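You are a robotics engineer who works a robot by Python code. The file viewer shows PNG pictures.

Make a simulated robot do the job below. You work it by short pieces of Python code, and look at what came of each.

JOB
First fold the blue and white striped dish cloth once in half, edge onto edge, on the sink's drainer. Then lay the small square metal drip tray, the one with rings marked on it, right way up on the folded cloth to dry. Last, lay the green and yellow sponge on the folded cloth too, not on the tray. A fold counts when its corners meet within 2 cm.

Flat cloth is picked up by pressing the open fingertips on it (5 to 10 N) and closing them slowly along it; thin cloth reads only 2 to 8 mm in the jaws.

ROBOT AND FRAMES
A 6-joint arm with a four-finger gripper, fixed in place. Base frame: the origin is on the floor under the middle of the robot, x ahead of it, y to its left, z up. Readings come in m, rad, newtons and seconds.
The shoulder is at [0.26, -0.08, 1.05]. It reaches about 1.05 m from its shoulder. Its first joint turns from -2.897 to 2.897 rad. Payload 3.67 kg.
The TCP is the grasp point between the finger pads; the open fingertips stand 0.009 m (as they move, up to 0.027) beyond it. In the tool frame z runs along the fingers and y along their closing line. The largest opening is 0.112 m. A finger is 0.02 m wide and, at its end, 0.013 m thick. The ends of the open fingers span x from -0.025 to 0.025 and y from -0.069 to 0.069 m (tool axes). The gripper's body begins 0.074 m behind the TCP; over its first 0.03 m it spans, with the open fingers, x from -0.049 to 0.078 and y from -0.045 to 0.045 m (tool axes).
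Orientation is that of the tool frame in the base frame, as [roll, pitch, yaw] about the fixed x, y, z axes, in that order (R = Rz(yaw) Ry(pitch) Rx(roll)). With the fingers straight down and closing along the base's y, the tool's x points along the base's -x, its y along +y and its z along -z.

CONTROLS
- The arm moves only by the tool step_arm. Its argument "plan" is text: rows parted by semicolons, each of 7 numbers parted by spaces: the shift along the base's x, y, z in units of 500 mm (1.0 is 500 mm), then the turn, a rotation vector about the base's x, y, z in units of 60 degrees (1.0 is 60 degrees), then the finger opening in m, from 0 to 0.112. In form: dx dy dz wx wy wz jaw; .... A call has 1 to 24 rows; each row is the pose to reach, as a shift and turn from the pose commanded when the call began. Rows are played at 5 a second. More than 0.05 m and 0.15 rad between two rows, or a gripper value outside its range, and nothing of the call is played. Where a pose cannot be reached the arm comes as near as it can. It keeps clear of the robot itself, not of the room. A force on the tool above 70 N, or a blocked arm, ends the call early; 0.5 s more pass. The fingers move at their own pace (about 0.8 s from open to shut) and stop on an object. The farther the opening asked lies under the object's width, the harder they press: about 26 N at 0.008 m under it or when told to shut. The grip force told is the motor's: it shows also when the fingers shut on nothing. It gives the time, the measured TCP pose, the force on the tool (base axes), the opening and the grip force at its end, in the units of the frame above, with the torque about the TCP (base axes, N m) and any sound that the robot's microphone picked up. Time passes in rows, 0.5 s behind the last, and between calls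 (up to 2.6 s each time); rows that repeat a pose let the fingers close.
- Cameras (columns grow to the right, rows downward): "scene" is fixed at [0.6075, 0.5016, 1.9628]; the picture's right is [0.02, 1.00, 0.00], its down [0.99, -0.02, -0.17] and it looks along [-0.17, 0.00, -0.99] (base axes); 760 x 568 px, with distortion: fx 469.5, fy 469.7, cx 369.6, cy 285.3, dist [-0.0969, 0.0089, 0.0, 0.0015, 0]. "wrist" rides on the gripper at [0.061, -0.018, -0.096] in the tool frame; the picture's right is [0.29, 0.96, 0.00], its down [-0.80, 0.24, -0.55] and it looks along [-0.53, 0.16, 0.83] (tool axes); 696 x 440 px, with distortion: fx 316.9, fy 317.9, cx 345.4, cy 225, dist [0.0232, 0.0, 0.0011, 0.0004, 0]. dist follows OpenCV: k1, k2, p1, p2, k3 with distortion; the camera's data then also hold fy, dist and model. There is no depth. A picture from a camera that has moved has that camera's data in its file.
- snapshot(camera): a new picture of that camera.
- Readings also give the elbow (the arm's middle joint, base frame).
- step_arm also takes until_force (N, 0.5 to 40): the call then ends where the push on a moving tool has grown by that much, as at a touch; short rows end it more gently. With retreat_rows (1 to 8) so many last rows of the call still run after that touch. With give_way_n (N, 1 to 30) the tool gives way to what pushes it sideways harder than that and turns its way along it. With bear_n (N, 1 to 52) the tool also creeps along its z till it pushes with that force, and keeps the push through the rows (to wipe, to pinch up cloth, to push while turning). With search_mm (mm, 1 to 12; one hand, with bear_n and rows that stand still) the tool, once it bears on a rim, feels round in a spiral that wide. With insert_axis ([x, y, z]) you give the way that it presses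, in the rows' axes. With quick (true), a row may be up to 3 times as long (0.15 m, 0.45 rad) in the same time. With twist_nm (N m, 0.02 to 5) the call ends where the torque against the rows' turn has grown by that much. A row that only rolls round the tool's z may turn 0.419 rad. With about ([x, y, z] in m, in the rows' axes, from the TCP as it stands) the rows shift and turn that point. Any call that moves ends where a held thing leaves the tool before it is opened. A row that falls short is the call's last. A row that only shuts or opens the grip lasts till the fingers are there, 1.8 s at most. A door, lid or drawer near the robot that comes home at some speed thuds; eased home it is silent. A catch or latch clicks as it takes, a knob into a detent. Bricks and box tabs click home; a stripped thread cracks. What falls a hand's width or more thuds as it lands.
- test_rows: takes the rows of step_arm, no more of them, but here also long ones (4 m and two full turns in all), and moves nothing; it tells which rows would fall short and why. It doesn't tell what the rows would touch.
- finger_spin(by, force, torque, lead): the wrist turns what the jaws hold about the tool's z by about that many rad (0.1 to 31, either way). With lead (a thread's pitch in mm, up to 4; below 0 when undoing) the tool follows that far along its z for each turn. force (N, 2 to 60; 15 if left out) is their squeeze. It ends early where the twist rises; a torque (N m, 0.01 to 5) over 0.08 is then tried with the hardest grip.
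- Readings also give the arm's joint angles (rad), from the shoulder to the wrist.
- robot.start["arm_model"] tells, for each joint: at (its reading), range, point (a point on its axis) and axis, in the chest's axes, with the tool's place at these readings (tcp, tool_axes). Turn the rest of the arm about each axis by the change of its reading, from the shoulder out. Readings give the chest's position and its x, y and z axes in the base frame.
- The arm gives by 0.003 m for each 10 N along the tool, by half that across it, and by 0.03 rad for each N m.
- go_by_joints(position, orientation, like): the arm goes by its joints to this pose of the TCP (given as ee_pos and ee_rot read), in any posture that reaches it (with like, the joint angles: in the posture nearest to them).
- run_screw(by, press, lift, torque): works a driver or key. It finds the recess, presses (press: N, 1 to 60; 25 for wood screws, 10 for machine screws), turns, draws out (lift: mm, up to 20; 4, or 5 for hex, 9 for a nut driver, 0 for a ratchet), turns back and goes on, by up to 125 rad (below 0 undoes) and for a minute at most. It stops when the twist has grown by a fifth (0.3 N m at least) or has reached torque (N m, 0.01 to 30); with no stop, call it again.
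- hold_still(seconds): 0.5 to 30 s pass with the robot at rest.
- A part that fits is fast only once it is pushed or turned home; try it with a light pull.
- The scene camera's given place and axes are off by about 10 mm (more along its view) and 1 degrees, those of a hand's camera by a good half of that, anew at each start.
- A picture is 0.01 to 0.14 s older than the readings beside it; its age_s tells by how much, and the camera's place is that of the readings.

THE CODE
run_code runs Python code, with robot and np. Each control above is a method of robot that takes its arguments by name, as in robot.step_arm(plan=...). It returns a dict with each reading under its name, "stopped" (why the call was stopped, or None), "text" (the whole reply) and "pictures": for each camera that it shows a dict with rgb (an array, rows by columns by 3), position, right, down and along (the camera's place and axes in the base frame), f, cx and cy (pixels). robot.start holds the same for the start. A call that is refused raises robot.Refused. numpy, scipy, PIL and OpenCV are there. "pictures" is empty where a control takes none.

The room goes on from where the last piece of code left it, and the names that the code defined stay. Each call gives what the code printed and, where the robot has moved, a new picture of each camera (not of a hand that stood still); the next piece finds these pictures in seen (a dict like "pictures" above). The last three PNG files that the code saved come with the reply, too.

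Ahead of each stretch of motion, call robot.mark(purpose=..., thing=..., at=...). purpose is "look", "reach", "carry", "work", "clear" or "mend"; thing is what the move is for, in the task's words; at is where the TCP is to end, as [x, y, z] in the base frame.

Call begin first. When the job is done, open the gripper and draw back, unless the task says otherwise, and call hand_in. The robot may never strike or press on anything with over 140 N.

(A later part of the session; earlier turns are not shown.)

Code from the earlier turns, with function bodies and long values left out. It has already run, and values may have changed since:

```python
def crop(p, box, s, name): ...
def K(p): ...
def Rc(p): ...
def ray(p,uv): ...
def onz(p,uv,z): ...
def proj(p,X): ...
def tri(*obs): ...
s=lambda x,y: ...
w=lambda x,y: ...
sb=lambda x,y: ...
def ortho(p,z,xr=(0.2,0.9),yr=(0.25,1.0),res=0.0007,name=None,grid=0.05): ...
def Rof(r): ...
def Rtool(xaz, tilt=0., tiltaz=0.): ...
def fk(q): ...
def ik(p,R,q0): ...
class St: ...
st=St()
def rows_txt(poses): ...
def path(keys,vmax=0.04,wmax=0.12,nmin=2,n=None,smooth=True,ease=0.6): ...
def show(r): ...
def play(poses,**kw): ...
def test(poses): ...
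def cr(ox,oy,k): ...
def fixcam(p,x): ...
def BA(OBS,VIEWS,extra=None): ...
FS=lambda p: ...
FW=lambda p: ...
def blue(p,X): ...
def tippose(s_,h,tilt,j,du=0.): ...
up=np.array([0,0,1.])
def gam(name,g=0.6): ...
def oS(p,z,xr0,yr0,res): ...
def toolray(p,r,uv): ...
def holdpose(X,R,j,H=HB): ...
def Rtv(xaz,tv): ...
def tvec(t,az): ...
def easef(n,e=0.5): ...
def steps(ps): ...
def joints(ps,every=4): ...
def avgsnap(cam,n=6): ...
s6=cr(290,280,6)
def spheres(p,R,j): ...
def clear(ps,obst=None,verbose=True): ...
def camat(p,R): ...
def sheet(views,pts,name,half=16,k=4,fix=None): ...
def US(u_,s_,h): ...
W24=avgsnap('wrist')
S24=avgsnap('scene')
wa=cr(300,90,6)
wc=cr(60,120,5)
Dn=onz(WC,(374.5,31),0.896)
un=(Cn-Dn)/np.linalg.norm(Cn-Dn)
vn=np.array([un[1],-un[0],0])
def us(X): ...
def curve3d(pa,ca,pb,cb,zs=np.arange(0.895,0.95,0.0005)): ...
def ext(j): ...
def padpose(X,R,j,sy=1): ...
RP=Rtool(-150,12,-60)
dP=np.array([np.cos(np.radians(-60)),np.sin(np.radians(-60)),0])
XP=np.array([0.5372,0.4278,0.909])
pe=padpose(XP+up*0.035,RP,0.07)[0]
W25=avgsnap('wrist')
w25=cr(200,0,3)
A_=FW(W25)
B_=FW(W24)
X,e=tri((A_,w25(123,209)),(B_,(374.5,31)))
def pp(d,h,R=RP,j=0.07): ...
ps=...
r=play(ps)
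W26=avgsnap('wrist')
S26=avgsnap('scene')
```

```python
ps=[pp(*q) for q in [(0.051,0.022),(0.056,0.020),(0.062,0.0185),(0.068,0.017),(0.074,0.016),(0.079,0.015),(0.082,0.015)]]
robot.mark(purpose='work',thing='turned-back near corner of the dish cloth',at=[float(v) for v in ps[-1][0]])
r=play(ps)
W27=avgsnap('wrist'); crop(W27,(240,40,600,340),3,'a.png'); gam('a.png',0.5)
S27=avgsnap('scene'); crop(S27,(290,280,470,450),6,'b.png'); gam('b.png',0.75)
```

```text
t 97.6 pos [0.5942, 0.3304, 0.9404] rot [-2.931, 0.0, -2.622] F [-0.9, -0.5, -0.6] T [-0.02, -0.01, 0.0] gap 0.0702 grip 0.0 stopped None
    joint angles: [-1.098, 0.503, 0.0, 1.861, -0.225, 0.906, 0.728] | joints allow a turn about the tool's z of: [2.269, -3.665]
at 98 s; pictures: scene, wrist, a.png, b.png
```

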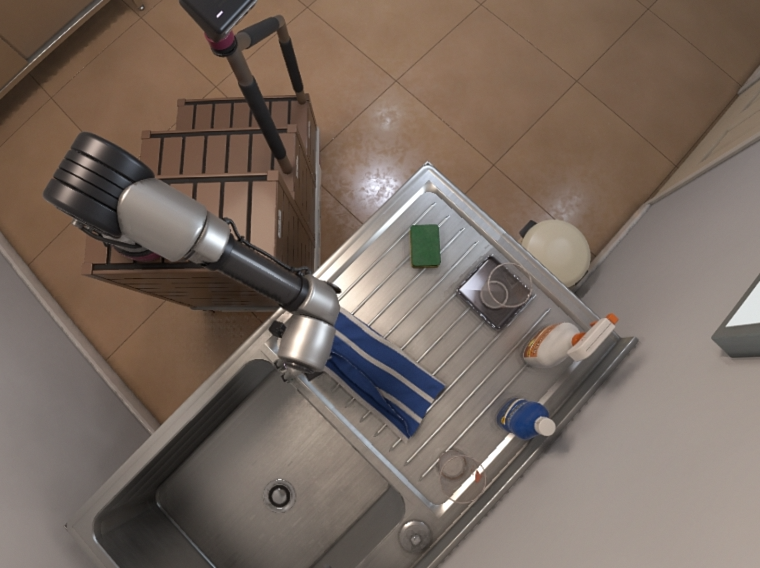

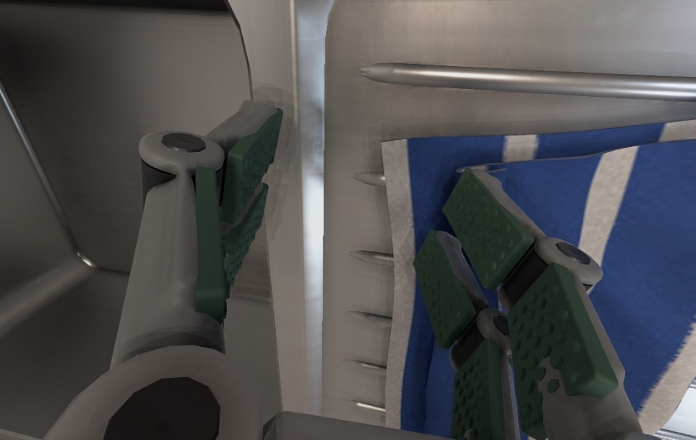

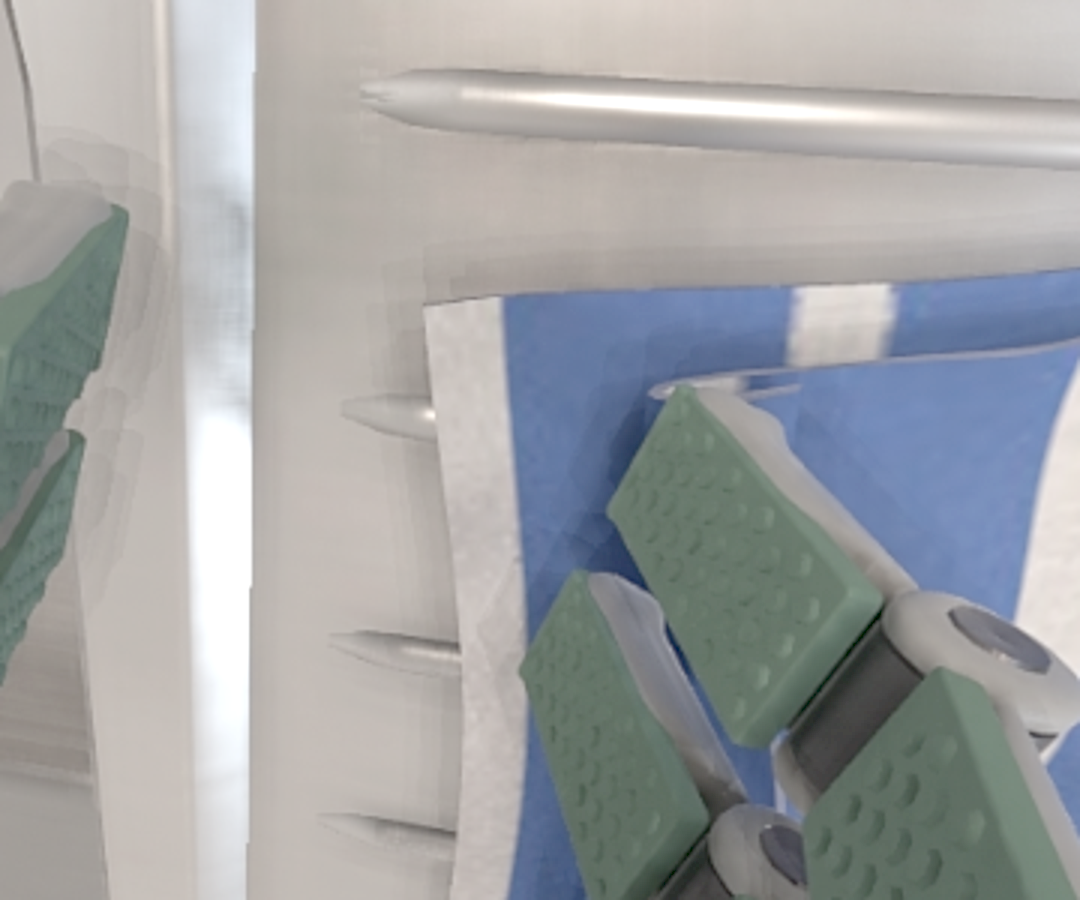

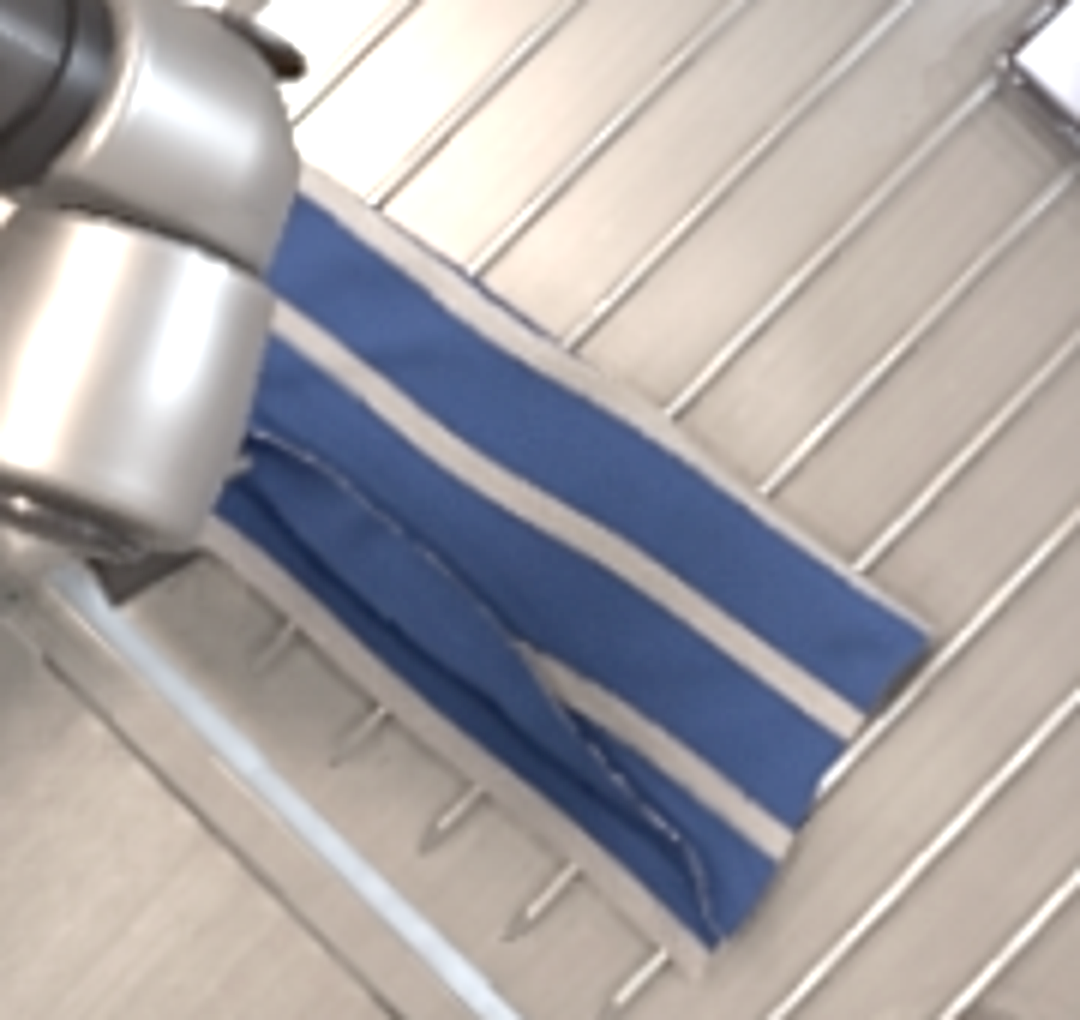

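```python
RP=Rtool(-130,12,-40); dP=vn.copy()
def USh(u_,s_,h): X=Dn+un*u_+vn*s_; X[2]=0.896+h; return X
XP=USh(0.205,-0.056,0.009)
ps=path([(st.p+up*0.02+un*0.003,st.R,0.07),padpose(USh(0.13,-0.045,0.052),Rtool(-138,12,-48),0.07),padpose(USh(0.205,-0.058,0.04),RP,0.07)],vmax=0.022)
print(len(ps),steps(ps)); clear(ps)
robot.mark(purpose='reach',thing='turned-back edge of the dish cloth',at=[float(v) for v in padpose(XP,RP,0.07)[0]])
r=play(ps)
W28=avgsnap('wrist'); crop(W28,(200,0,560,340),3,'a.png'); gam('a.png',0.5)
S28=avgsnap('scene'); crop(S28,(290,280,470,450),6,'b.png'); gam('b.png',0.75)
```

```text
13 (np.float64(0.025207543513276847), 0.05257458872639375)
{'cup2': (0.12, 12), 'cup': (0.238, 12), 'blue': (0.179, 12), 'spray': (0.228, 12)}
t 100.8 pos [0.6885, 0.495, 0.9659] rot [-2.937, 0.0, -2.267] F [-0.4, 0.4, 0.4] T [-0.01, 0.0, 0.02] gap 0.0702 grip 0.0 stopped None
    joint angles: [-1.093, 0.862, 0.0, 1.11, -0.213, 1.22, 0.297] | joints allow a turn about the tool's z of: [2.618, -3.316]
at 101 s; pictures: scene, wrist, a.png, b.png
```

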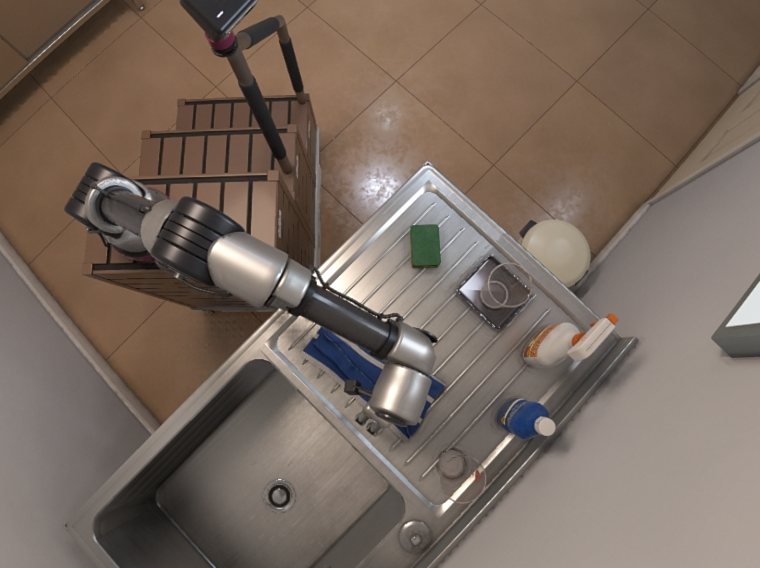

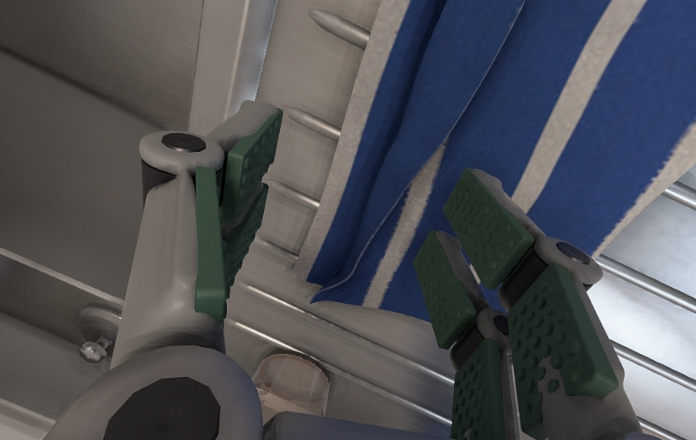

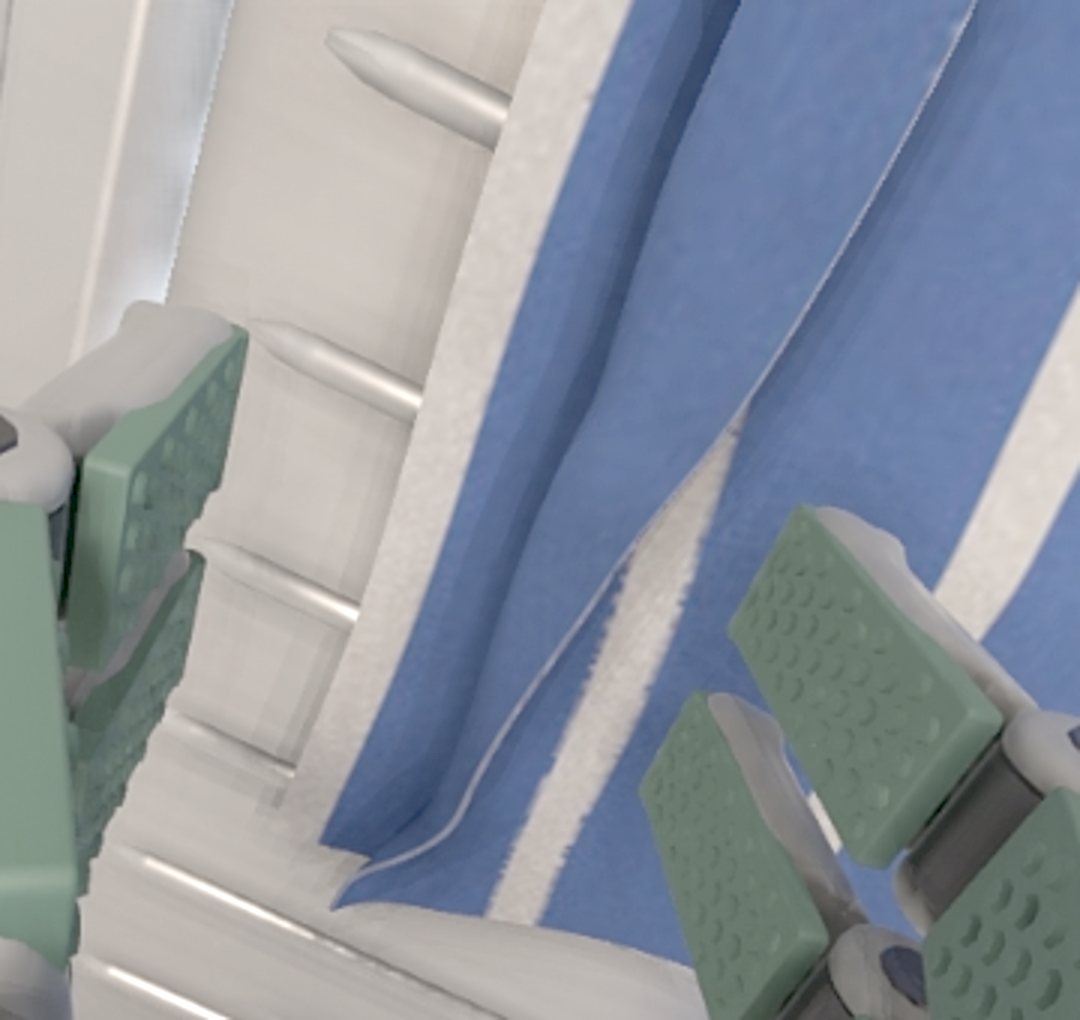

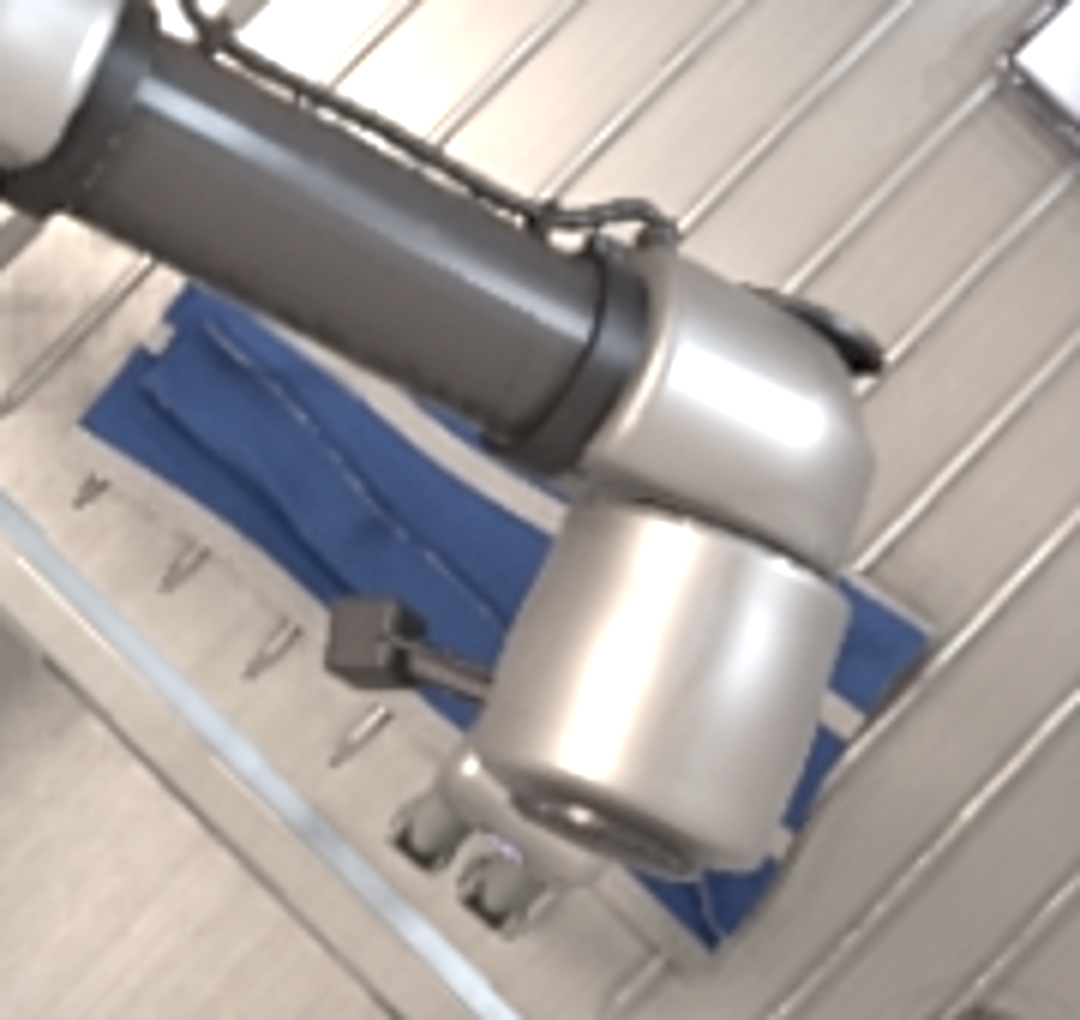

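```python
A_=FW(W28)
edge24=[wc(*q) for q in [(102,438),(200,430),(315,428),(400,408),(500,392),(575,378),(660,345),(760,318),(850,275)]]
print('edge'); curve3d(A_,[w25(*q) for q in [(900,150),(830,275),(750,400),(690,478),(630,555),(570,635),(510,720),(470,790),(445,835)]],FW(W24),edge24)
print('edge vs scene'); curve3d(A_,[w25(*q) for q in [(900,150),(830,275),(750,400),(690,478),(630,555),(570,635),(510,720)]],FS(S27),[s6(*q) for q in [(720,945),(705,900),(690,850),(640,790),(590,735),(555,690),(525,645),(480,595),(415,540),(350,485)]])
print('stripe1 rear on z'); [print(us(onz(A_,w25(*q),0.899))) for q in [(735,440),(690,580),(640,710),(580,840),(540,920)]]
X,e=tri((A_,w25(332,909)),(FW(W24),wc(102,438))); print('B',us(X),e)
print('C',us(onz(A_,w25(284,828),0.896)))
```

```text
edge
[499.7  49.7] [0.6264 0.463  0.908 ] [ 0.1413 -0.0548  0.012 ] 7.13
[476.3  91.3] [0.6369 0.4751 0.906 ] [ 0.1573 -0.0545  0.01  ] 0.22
[449.7 133. ] [0.651  0.4876 0.909 ] [ 0.1759 -0.0518  0.013 ] 0.11
[429.7 159. ] [0.662  0.4956 0.911 ] [ 0.1892 -0.0485  0.015 ] 0.19
[409.7 184.7] [0.6738 0.5039 0.914 ] [ 0.2031 -0.0448  0.018 ] 0.15
[389.7 211.3] [0.6872 0.5145 0.9145] [ 0.2198 -0.0413  0.0185] 0.11
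[369.7 239.7] [0.703  0.5279 0.914 ] [ 0.2402 -0.0378  0.018 ] 0.19
[356.3 263. ] [0.7158 0.5405 0.914 ] [ 0.2581 -0.0362  0.018 ] 0.21
[348. 278.] [0.7251 0.5501 0.913 ] [ 0.2715 -0.0352  0.017 ] 0.23
edge vs scene
[499.7  49.7] [0.6248 0.4638 0.899 ] [ 0.1409 -0.0566  0.003 ] 0.02
[476.3  91.3] [0.6361 0.4764 0.898 ] [ 0.1578 -0.056   0.002 ] 0.05
[449.7 133. ] [0.6508 0.4897 0.9005] [ 0.1775 -0.0533  0.0045] 0.04
[429.7 159. ] [0.6624 0.498  0.9035] [ 0.1913 -0.0497  0.0075] 0.04
[409.7 184.7] [0.6749 0.5069 0.906 ] [ 0.2061 -0.0459  0.01  ] 0.05
[389.7 211.3] [0.6895 0.5188 0.905 ] [ 0.2246 -0.0424  0.009 ] 0.05
[369.7 239.7] [0.7073 0.5347 0.9015] [ 0.2482 -0.0389  0.0055] 0.06
stripe1 rear on z
[ 0.1842 -0.0543  0.003 ]
[ 0.2091 -0.0582  0.003 ]
[ 0.2371 -0.0611  0.003 ]
[ 0.2713 -0.0626  0.003 ]
[ 0.2962 -0.0631  0.003 ]
B [ 0.301  -0.0197  0.0173] [0.0007044410585913901, 0.000704441058591172]
C [ 0.3013 -0.0017  0.    ]
at 101 s; pictures: none, as the robot has not moved
```

```python
def pq(s_,h,u_=0.213,R=RP,j=0.07): return padpose(USh(u_,s_,h),R,j)
ps=[pq(-0.058,0.034,0.209),pq(-0.058,0.026,0.212),pq(-0.058,0.018),pq(-0.057,0.011),pq(-0.054,0.0085),pq(-0.049,0.0085),pq(-0.043,0.009),pq(-0.037,0.0105),pq(-0.031,0.012),pq(-0.025,0.013),pq(-0.019,0.013),pq(-0.013,0.012),pq(-0.009,0.011)]
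robot.mark(purpose='work',thing='turned-back edge of the dish cloth',at=[float(v) for v in ps[-1][0]])
r=play(ps)
W29=avgsnap('wrist'); crop(W29,(260,0,620,340),3,'a.png'); gam('a.png',0.5)
S29=avgsnap('scene'); crop(S29,(290,280,470,450),6,'b.png'); gam('b.png',0.75)
```

```text
t 104.3 pos [0.7297, 0.4693, 0.936] rot [-2.935, -0.002, -2.267] F [-0.1, 0.1, 0.1] T [0.0, -0.03, 0.03] gap 0.0702 grip 0.0 stopped None
    joint angles: [-1.023, 0.894, 0.0, 1.127, -0.222, 1.159, 0.243] | joints allow a turn about the tool's z of: [2.618, -3.142]
at 104 s; pictures: scene, wrist, a.png, b.png
```

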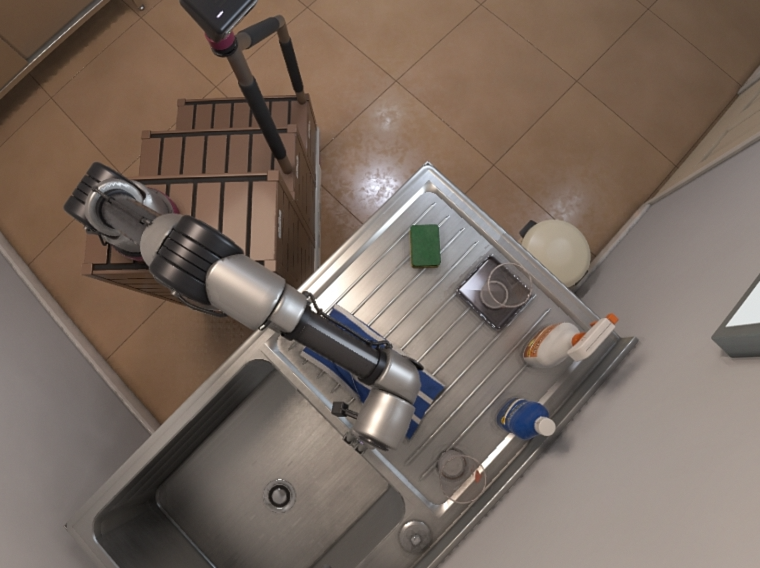

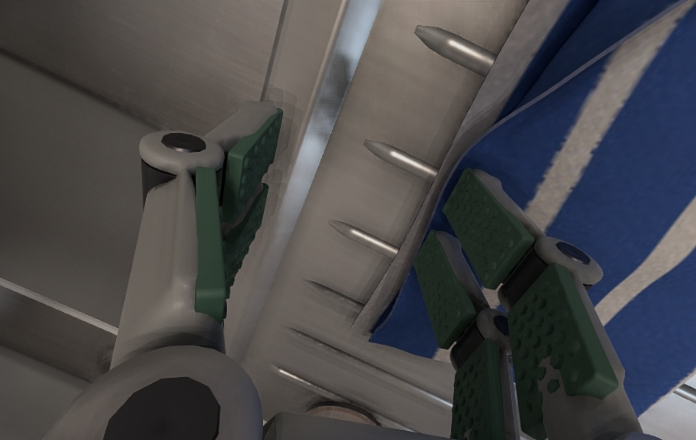

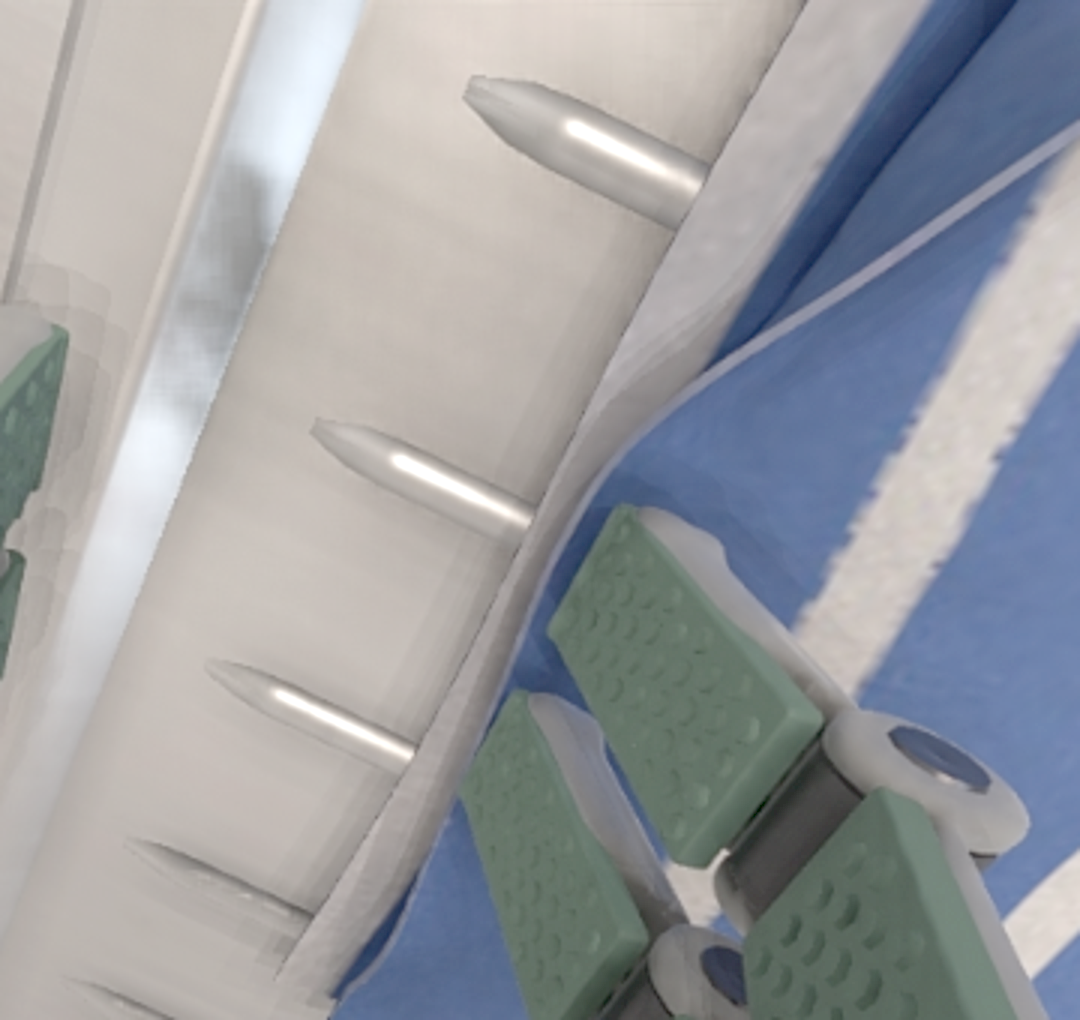

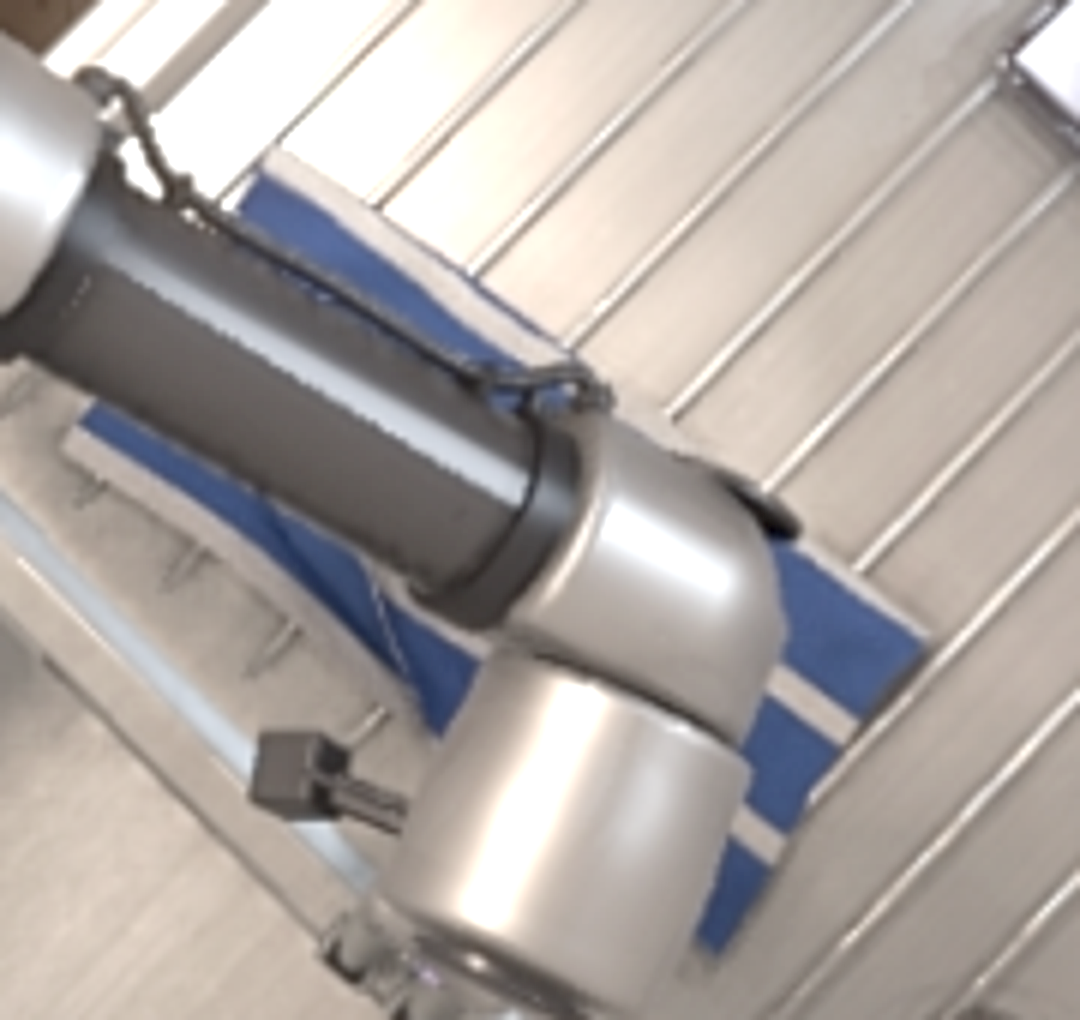

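```python
RQ=Rtool(-148,12,-58)
ps=path([pq(-0.018,0.011,0.19,Rtool(-140,12,-50)),pq(-0.019,0.011,0.16,RQ),pq(-0.019,0.011,0.12,RQ)],vmax=0.011,wmax=0.06)
print(len(ps),steps(ps))
robot.mark(purpose='work',thing='turned-back edge of the dish cloth',at=[float(v) for v in pq(-0.015,0.011,0.04,RQ)[0]])
r=play(ps)
W30=avgsnap('wrist'); crop(W30,(260,0,620,340),3,'a.png'); gam('a.png',0.5)
S30=avgsnap('scene'); crop(S30,(290,280,470,450),6,'b.png'); gam('b.png',0.75)
```

```text
13 (np.float64(0.010834800233466824), 0.056328258993478764)
t 107.2 pos [0.6566, 0.3969, 0.9374] rot [-2.937, 0.003, -2.586] F [-0.4, -0.1, -0.8] T [0.02, -0.02, 0.01] gap 0.0702 grip 0.2 stopped None
    joint angles: [-1.058, 0.682, 0.0, 1.536, -0.211, 1.03, 0.62] | joints allow a turn about the tool's z of: [2.269, -3.491]
at 107 s; pictures: scene, wrist, a.png, b.png
```

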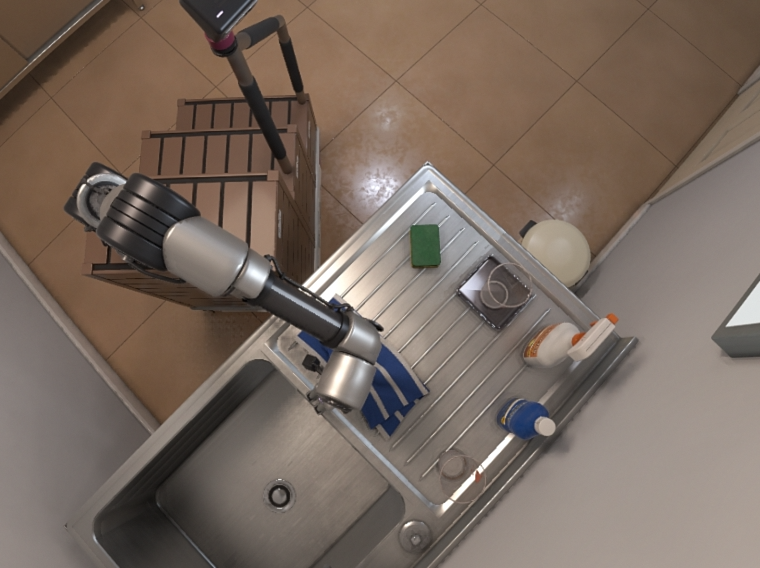

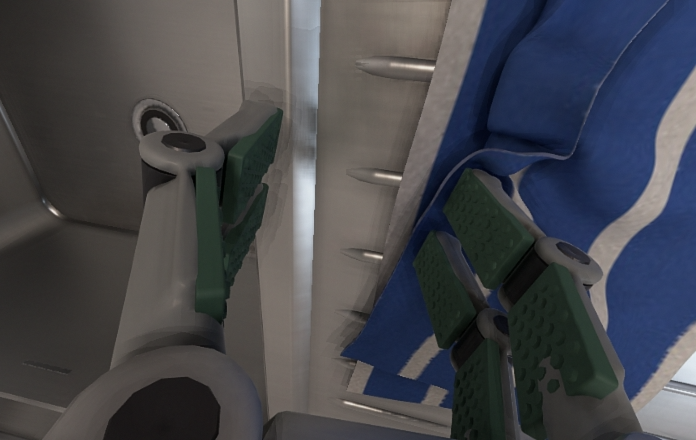

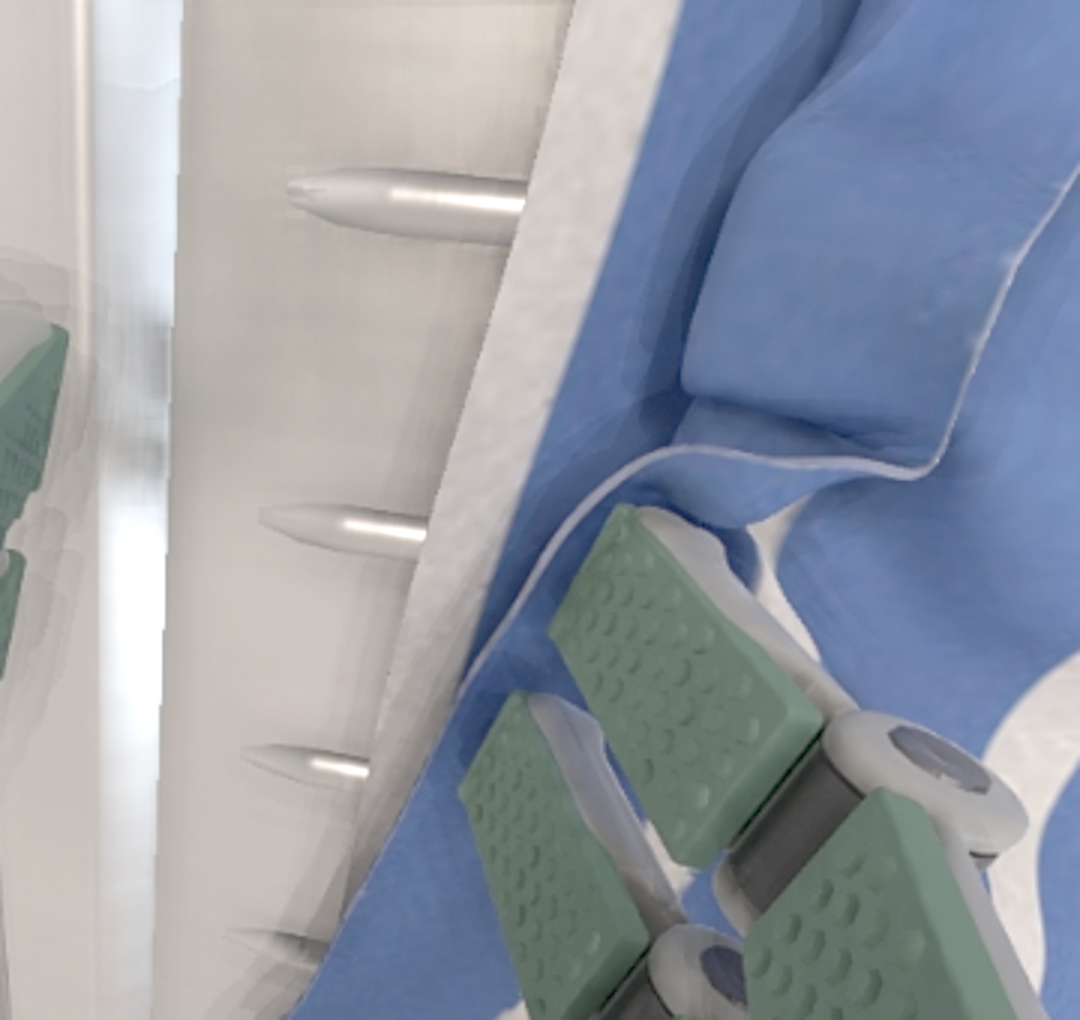

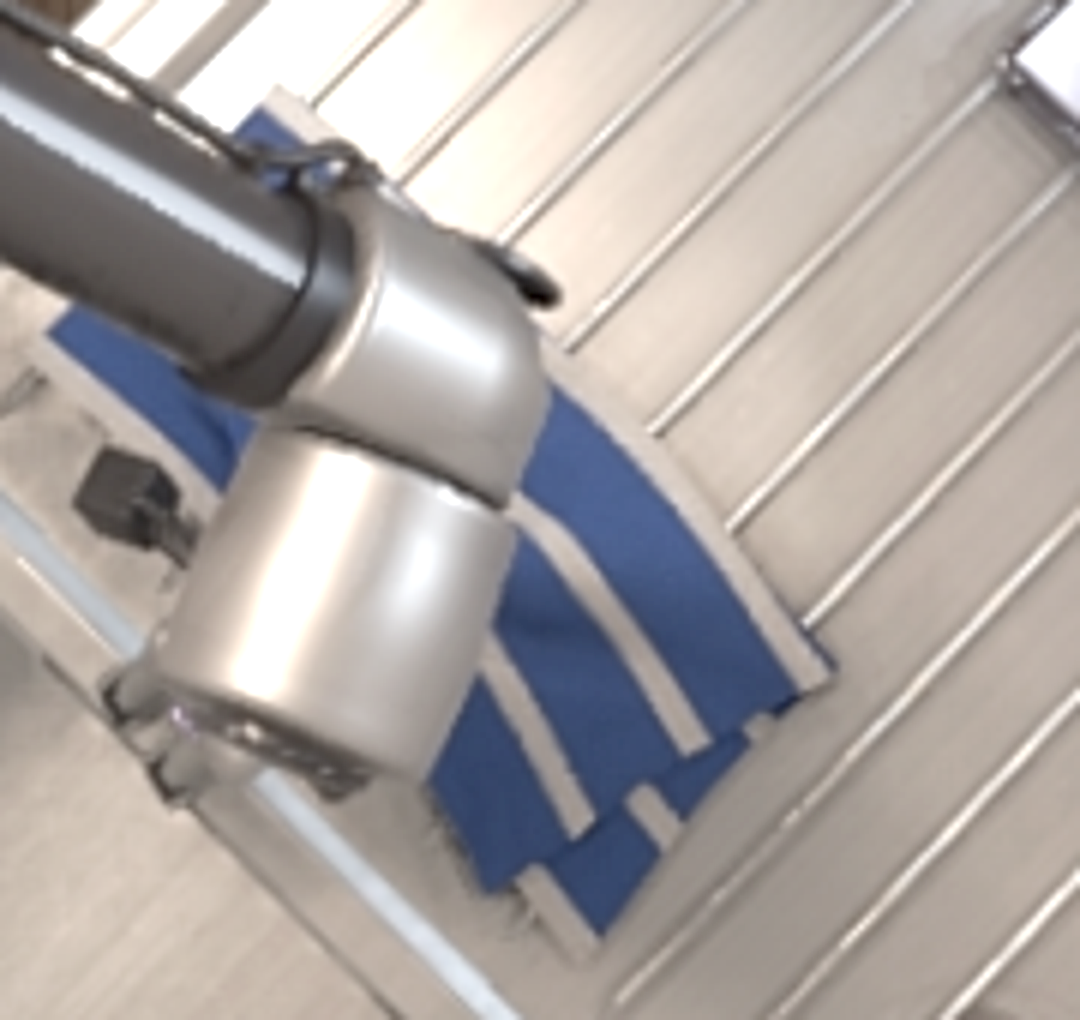

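```python
ps=path([pq(-0.021,0.009,0.135,RQ),pq(-0.022,0.009,0.165,Rtool(-146,12,-56))],vmax=0.008,wmax=0.06)
robot.mark(purpose='mend',thing='blue and white striped dish cloth',at=[float(v) for v in ps[-1][0]])
r=play(ps)
W31=avgsnap('wrist'); crop(W31,(300,0,696,440),2,'a.png'); gam('a.png',0.5)
S31=avgsnap('scene'); crop(S31,(280,280,460,450),6,'b.png'); gam('b.png',0.75)
```

```text
t 109.2 pos [0.6838, 0.4352, 0.9347] rot [-2.928, -0.003, -2.548] F [-0.3, -0.6, 0.1] T [0.01, 0.0, 0.01] gap 0.0702 grip 0.0 stopped None
    joint angles: [-1.051, 0.789, 0.0, 1.337, -0.211, 1.121, 0.56] | joints allow a turn about the tool's z of: [2.443, -3.491]
at 109 s; pictures: scene, wrist, a.png, b.png
```

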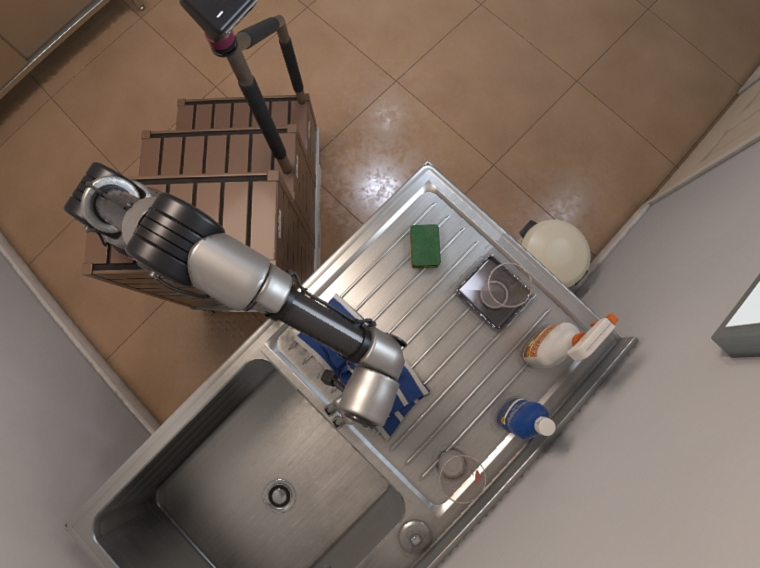

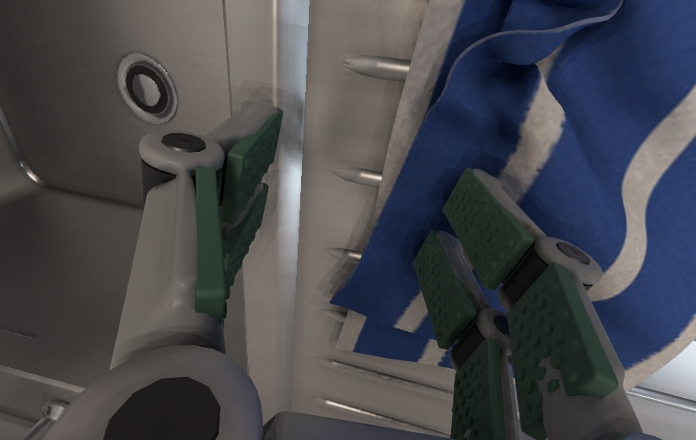

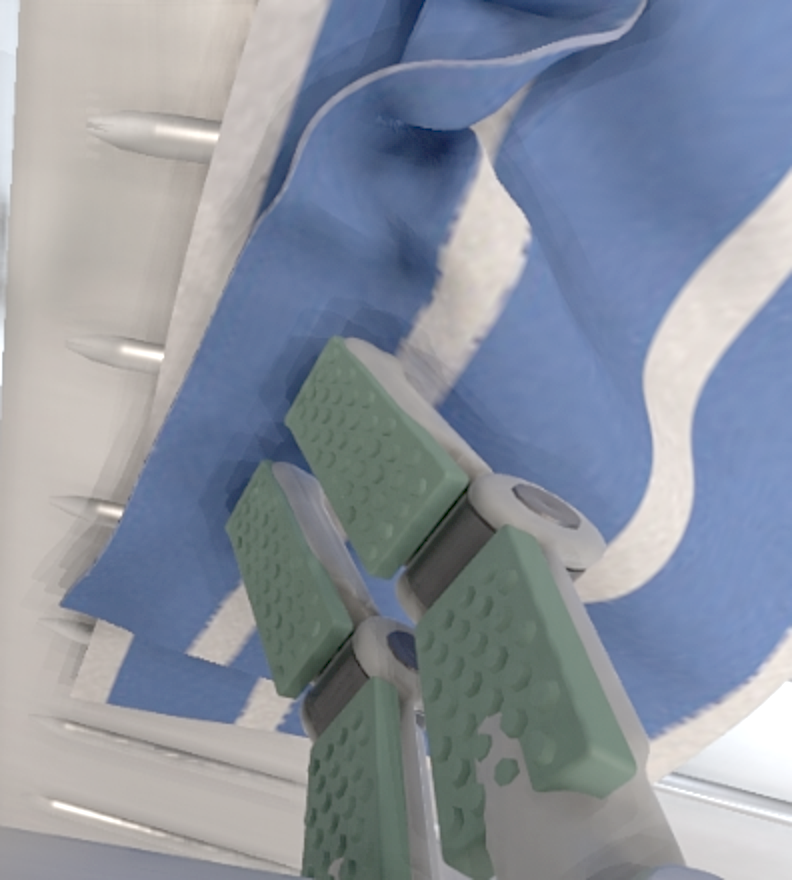

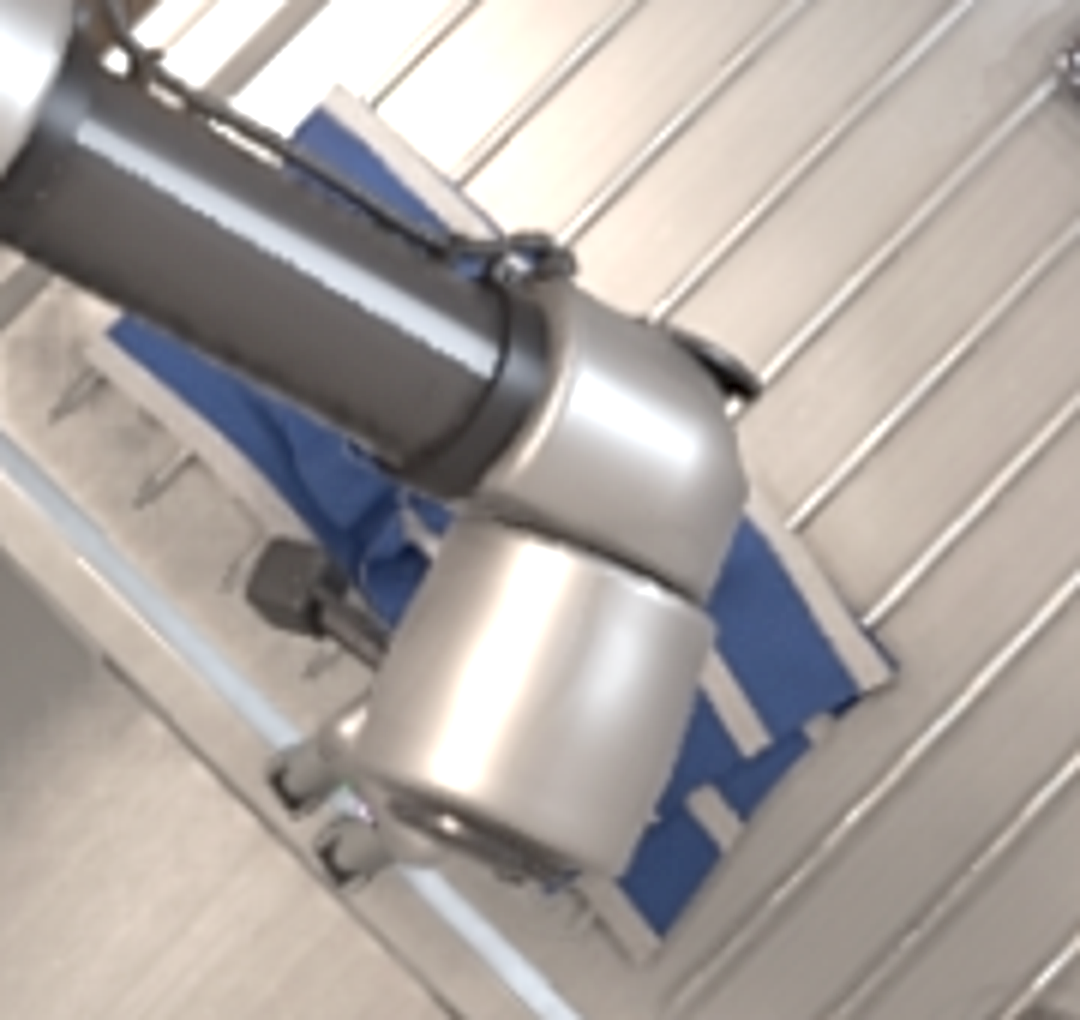

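```python
A_=FW(W31); B_=FW(W30); SC=FS(S30)
crop(W31,(310,230,450,380),7,'a.png'); gam('a.png',0.45)
crop(W30,(320,290,460,420),7,'c.png'); gam('c.png',0.45)
ortho(SC,0.898,xr=(0.62,0.80),yr=(0.42,0.62),res=0.0002,name='o_s.png',grid=0.01); gam('o_s.png',0.7)
```

```text
at 109 s; pictures: a.png, c.png, o_s.png
```

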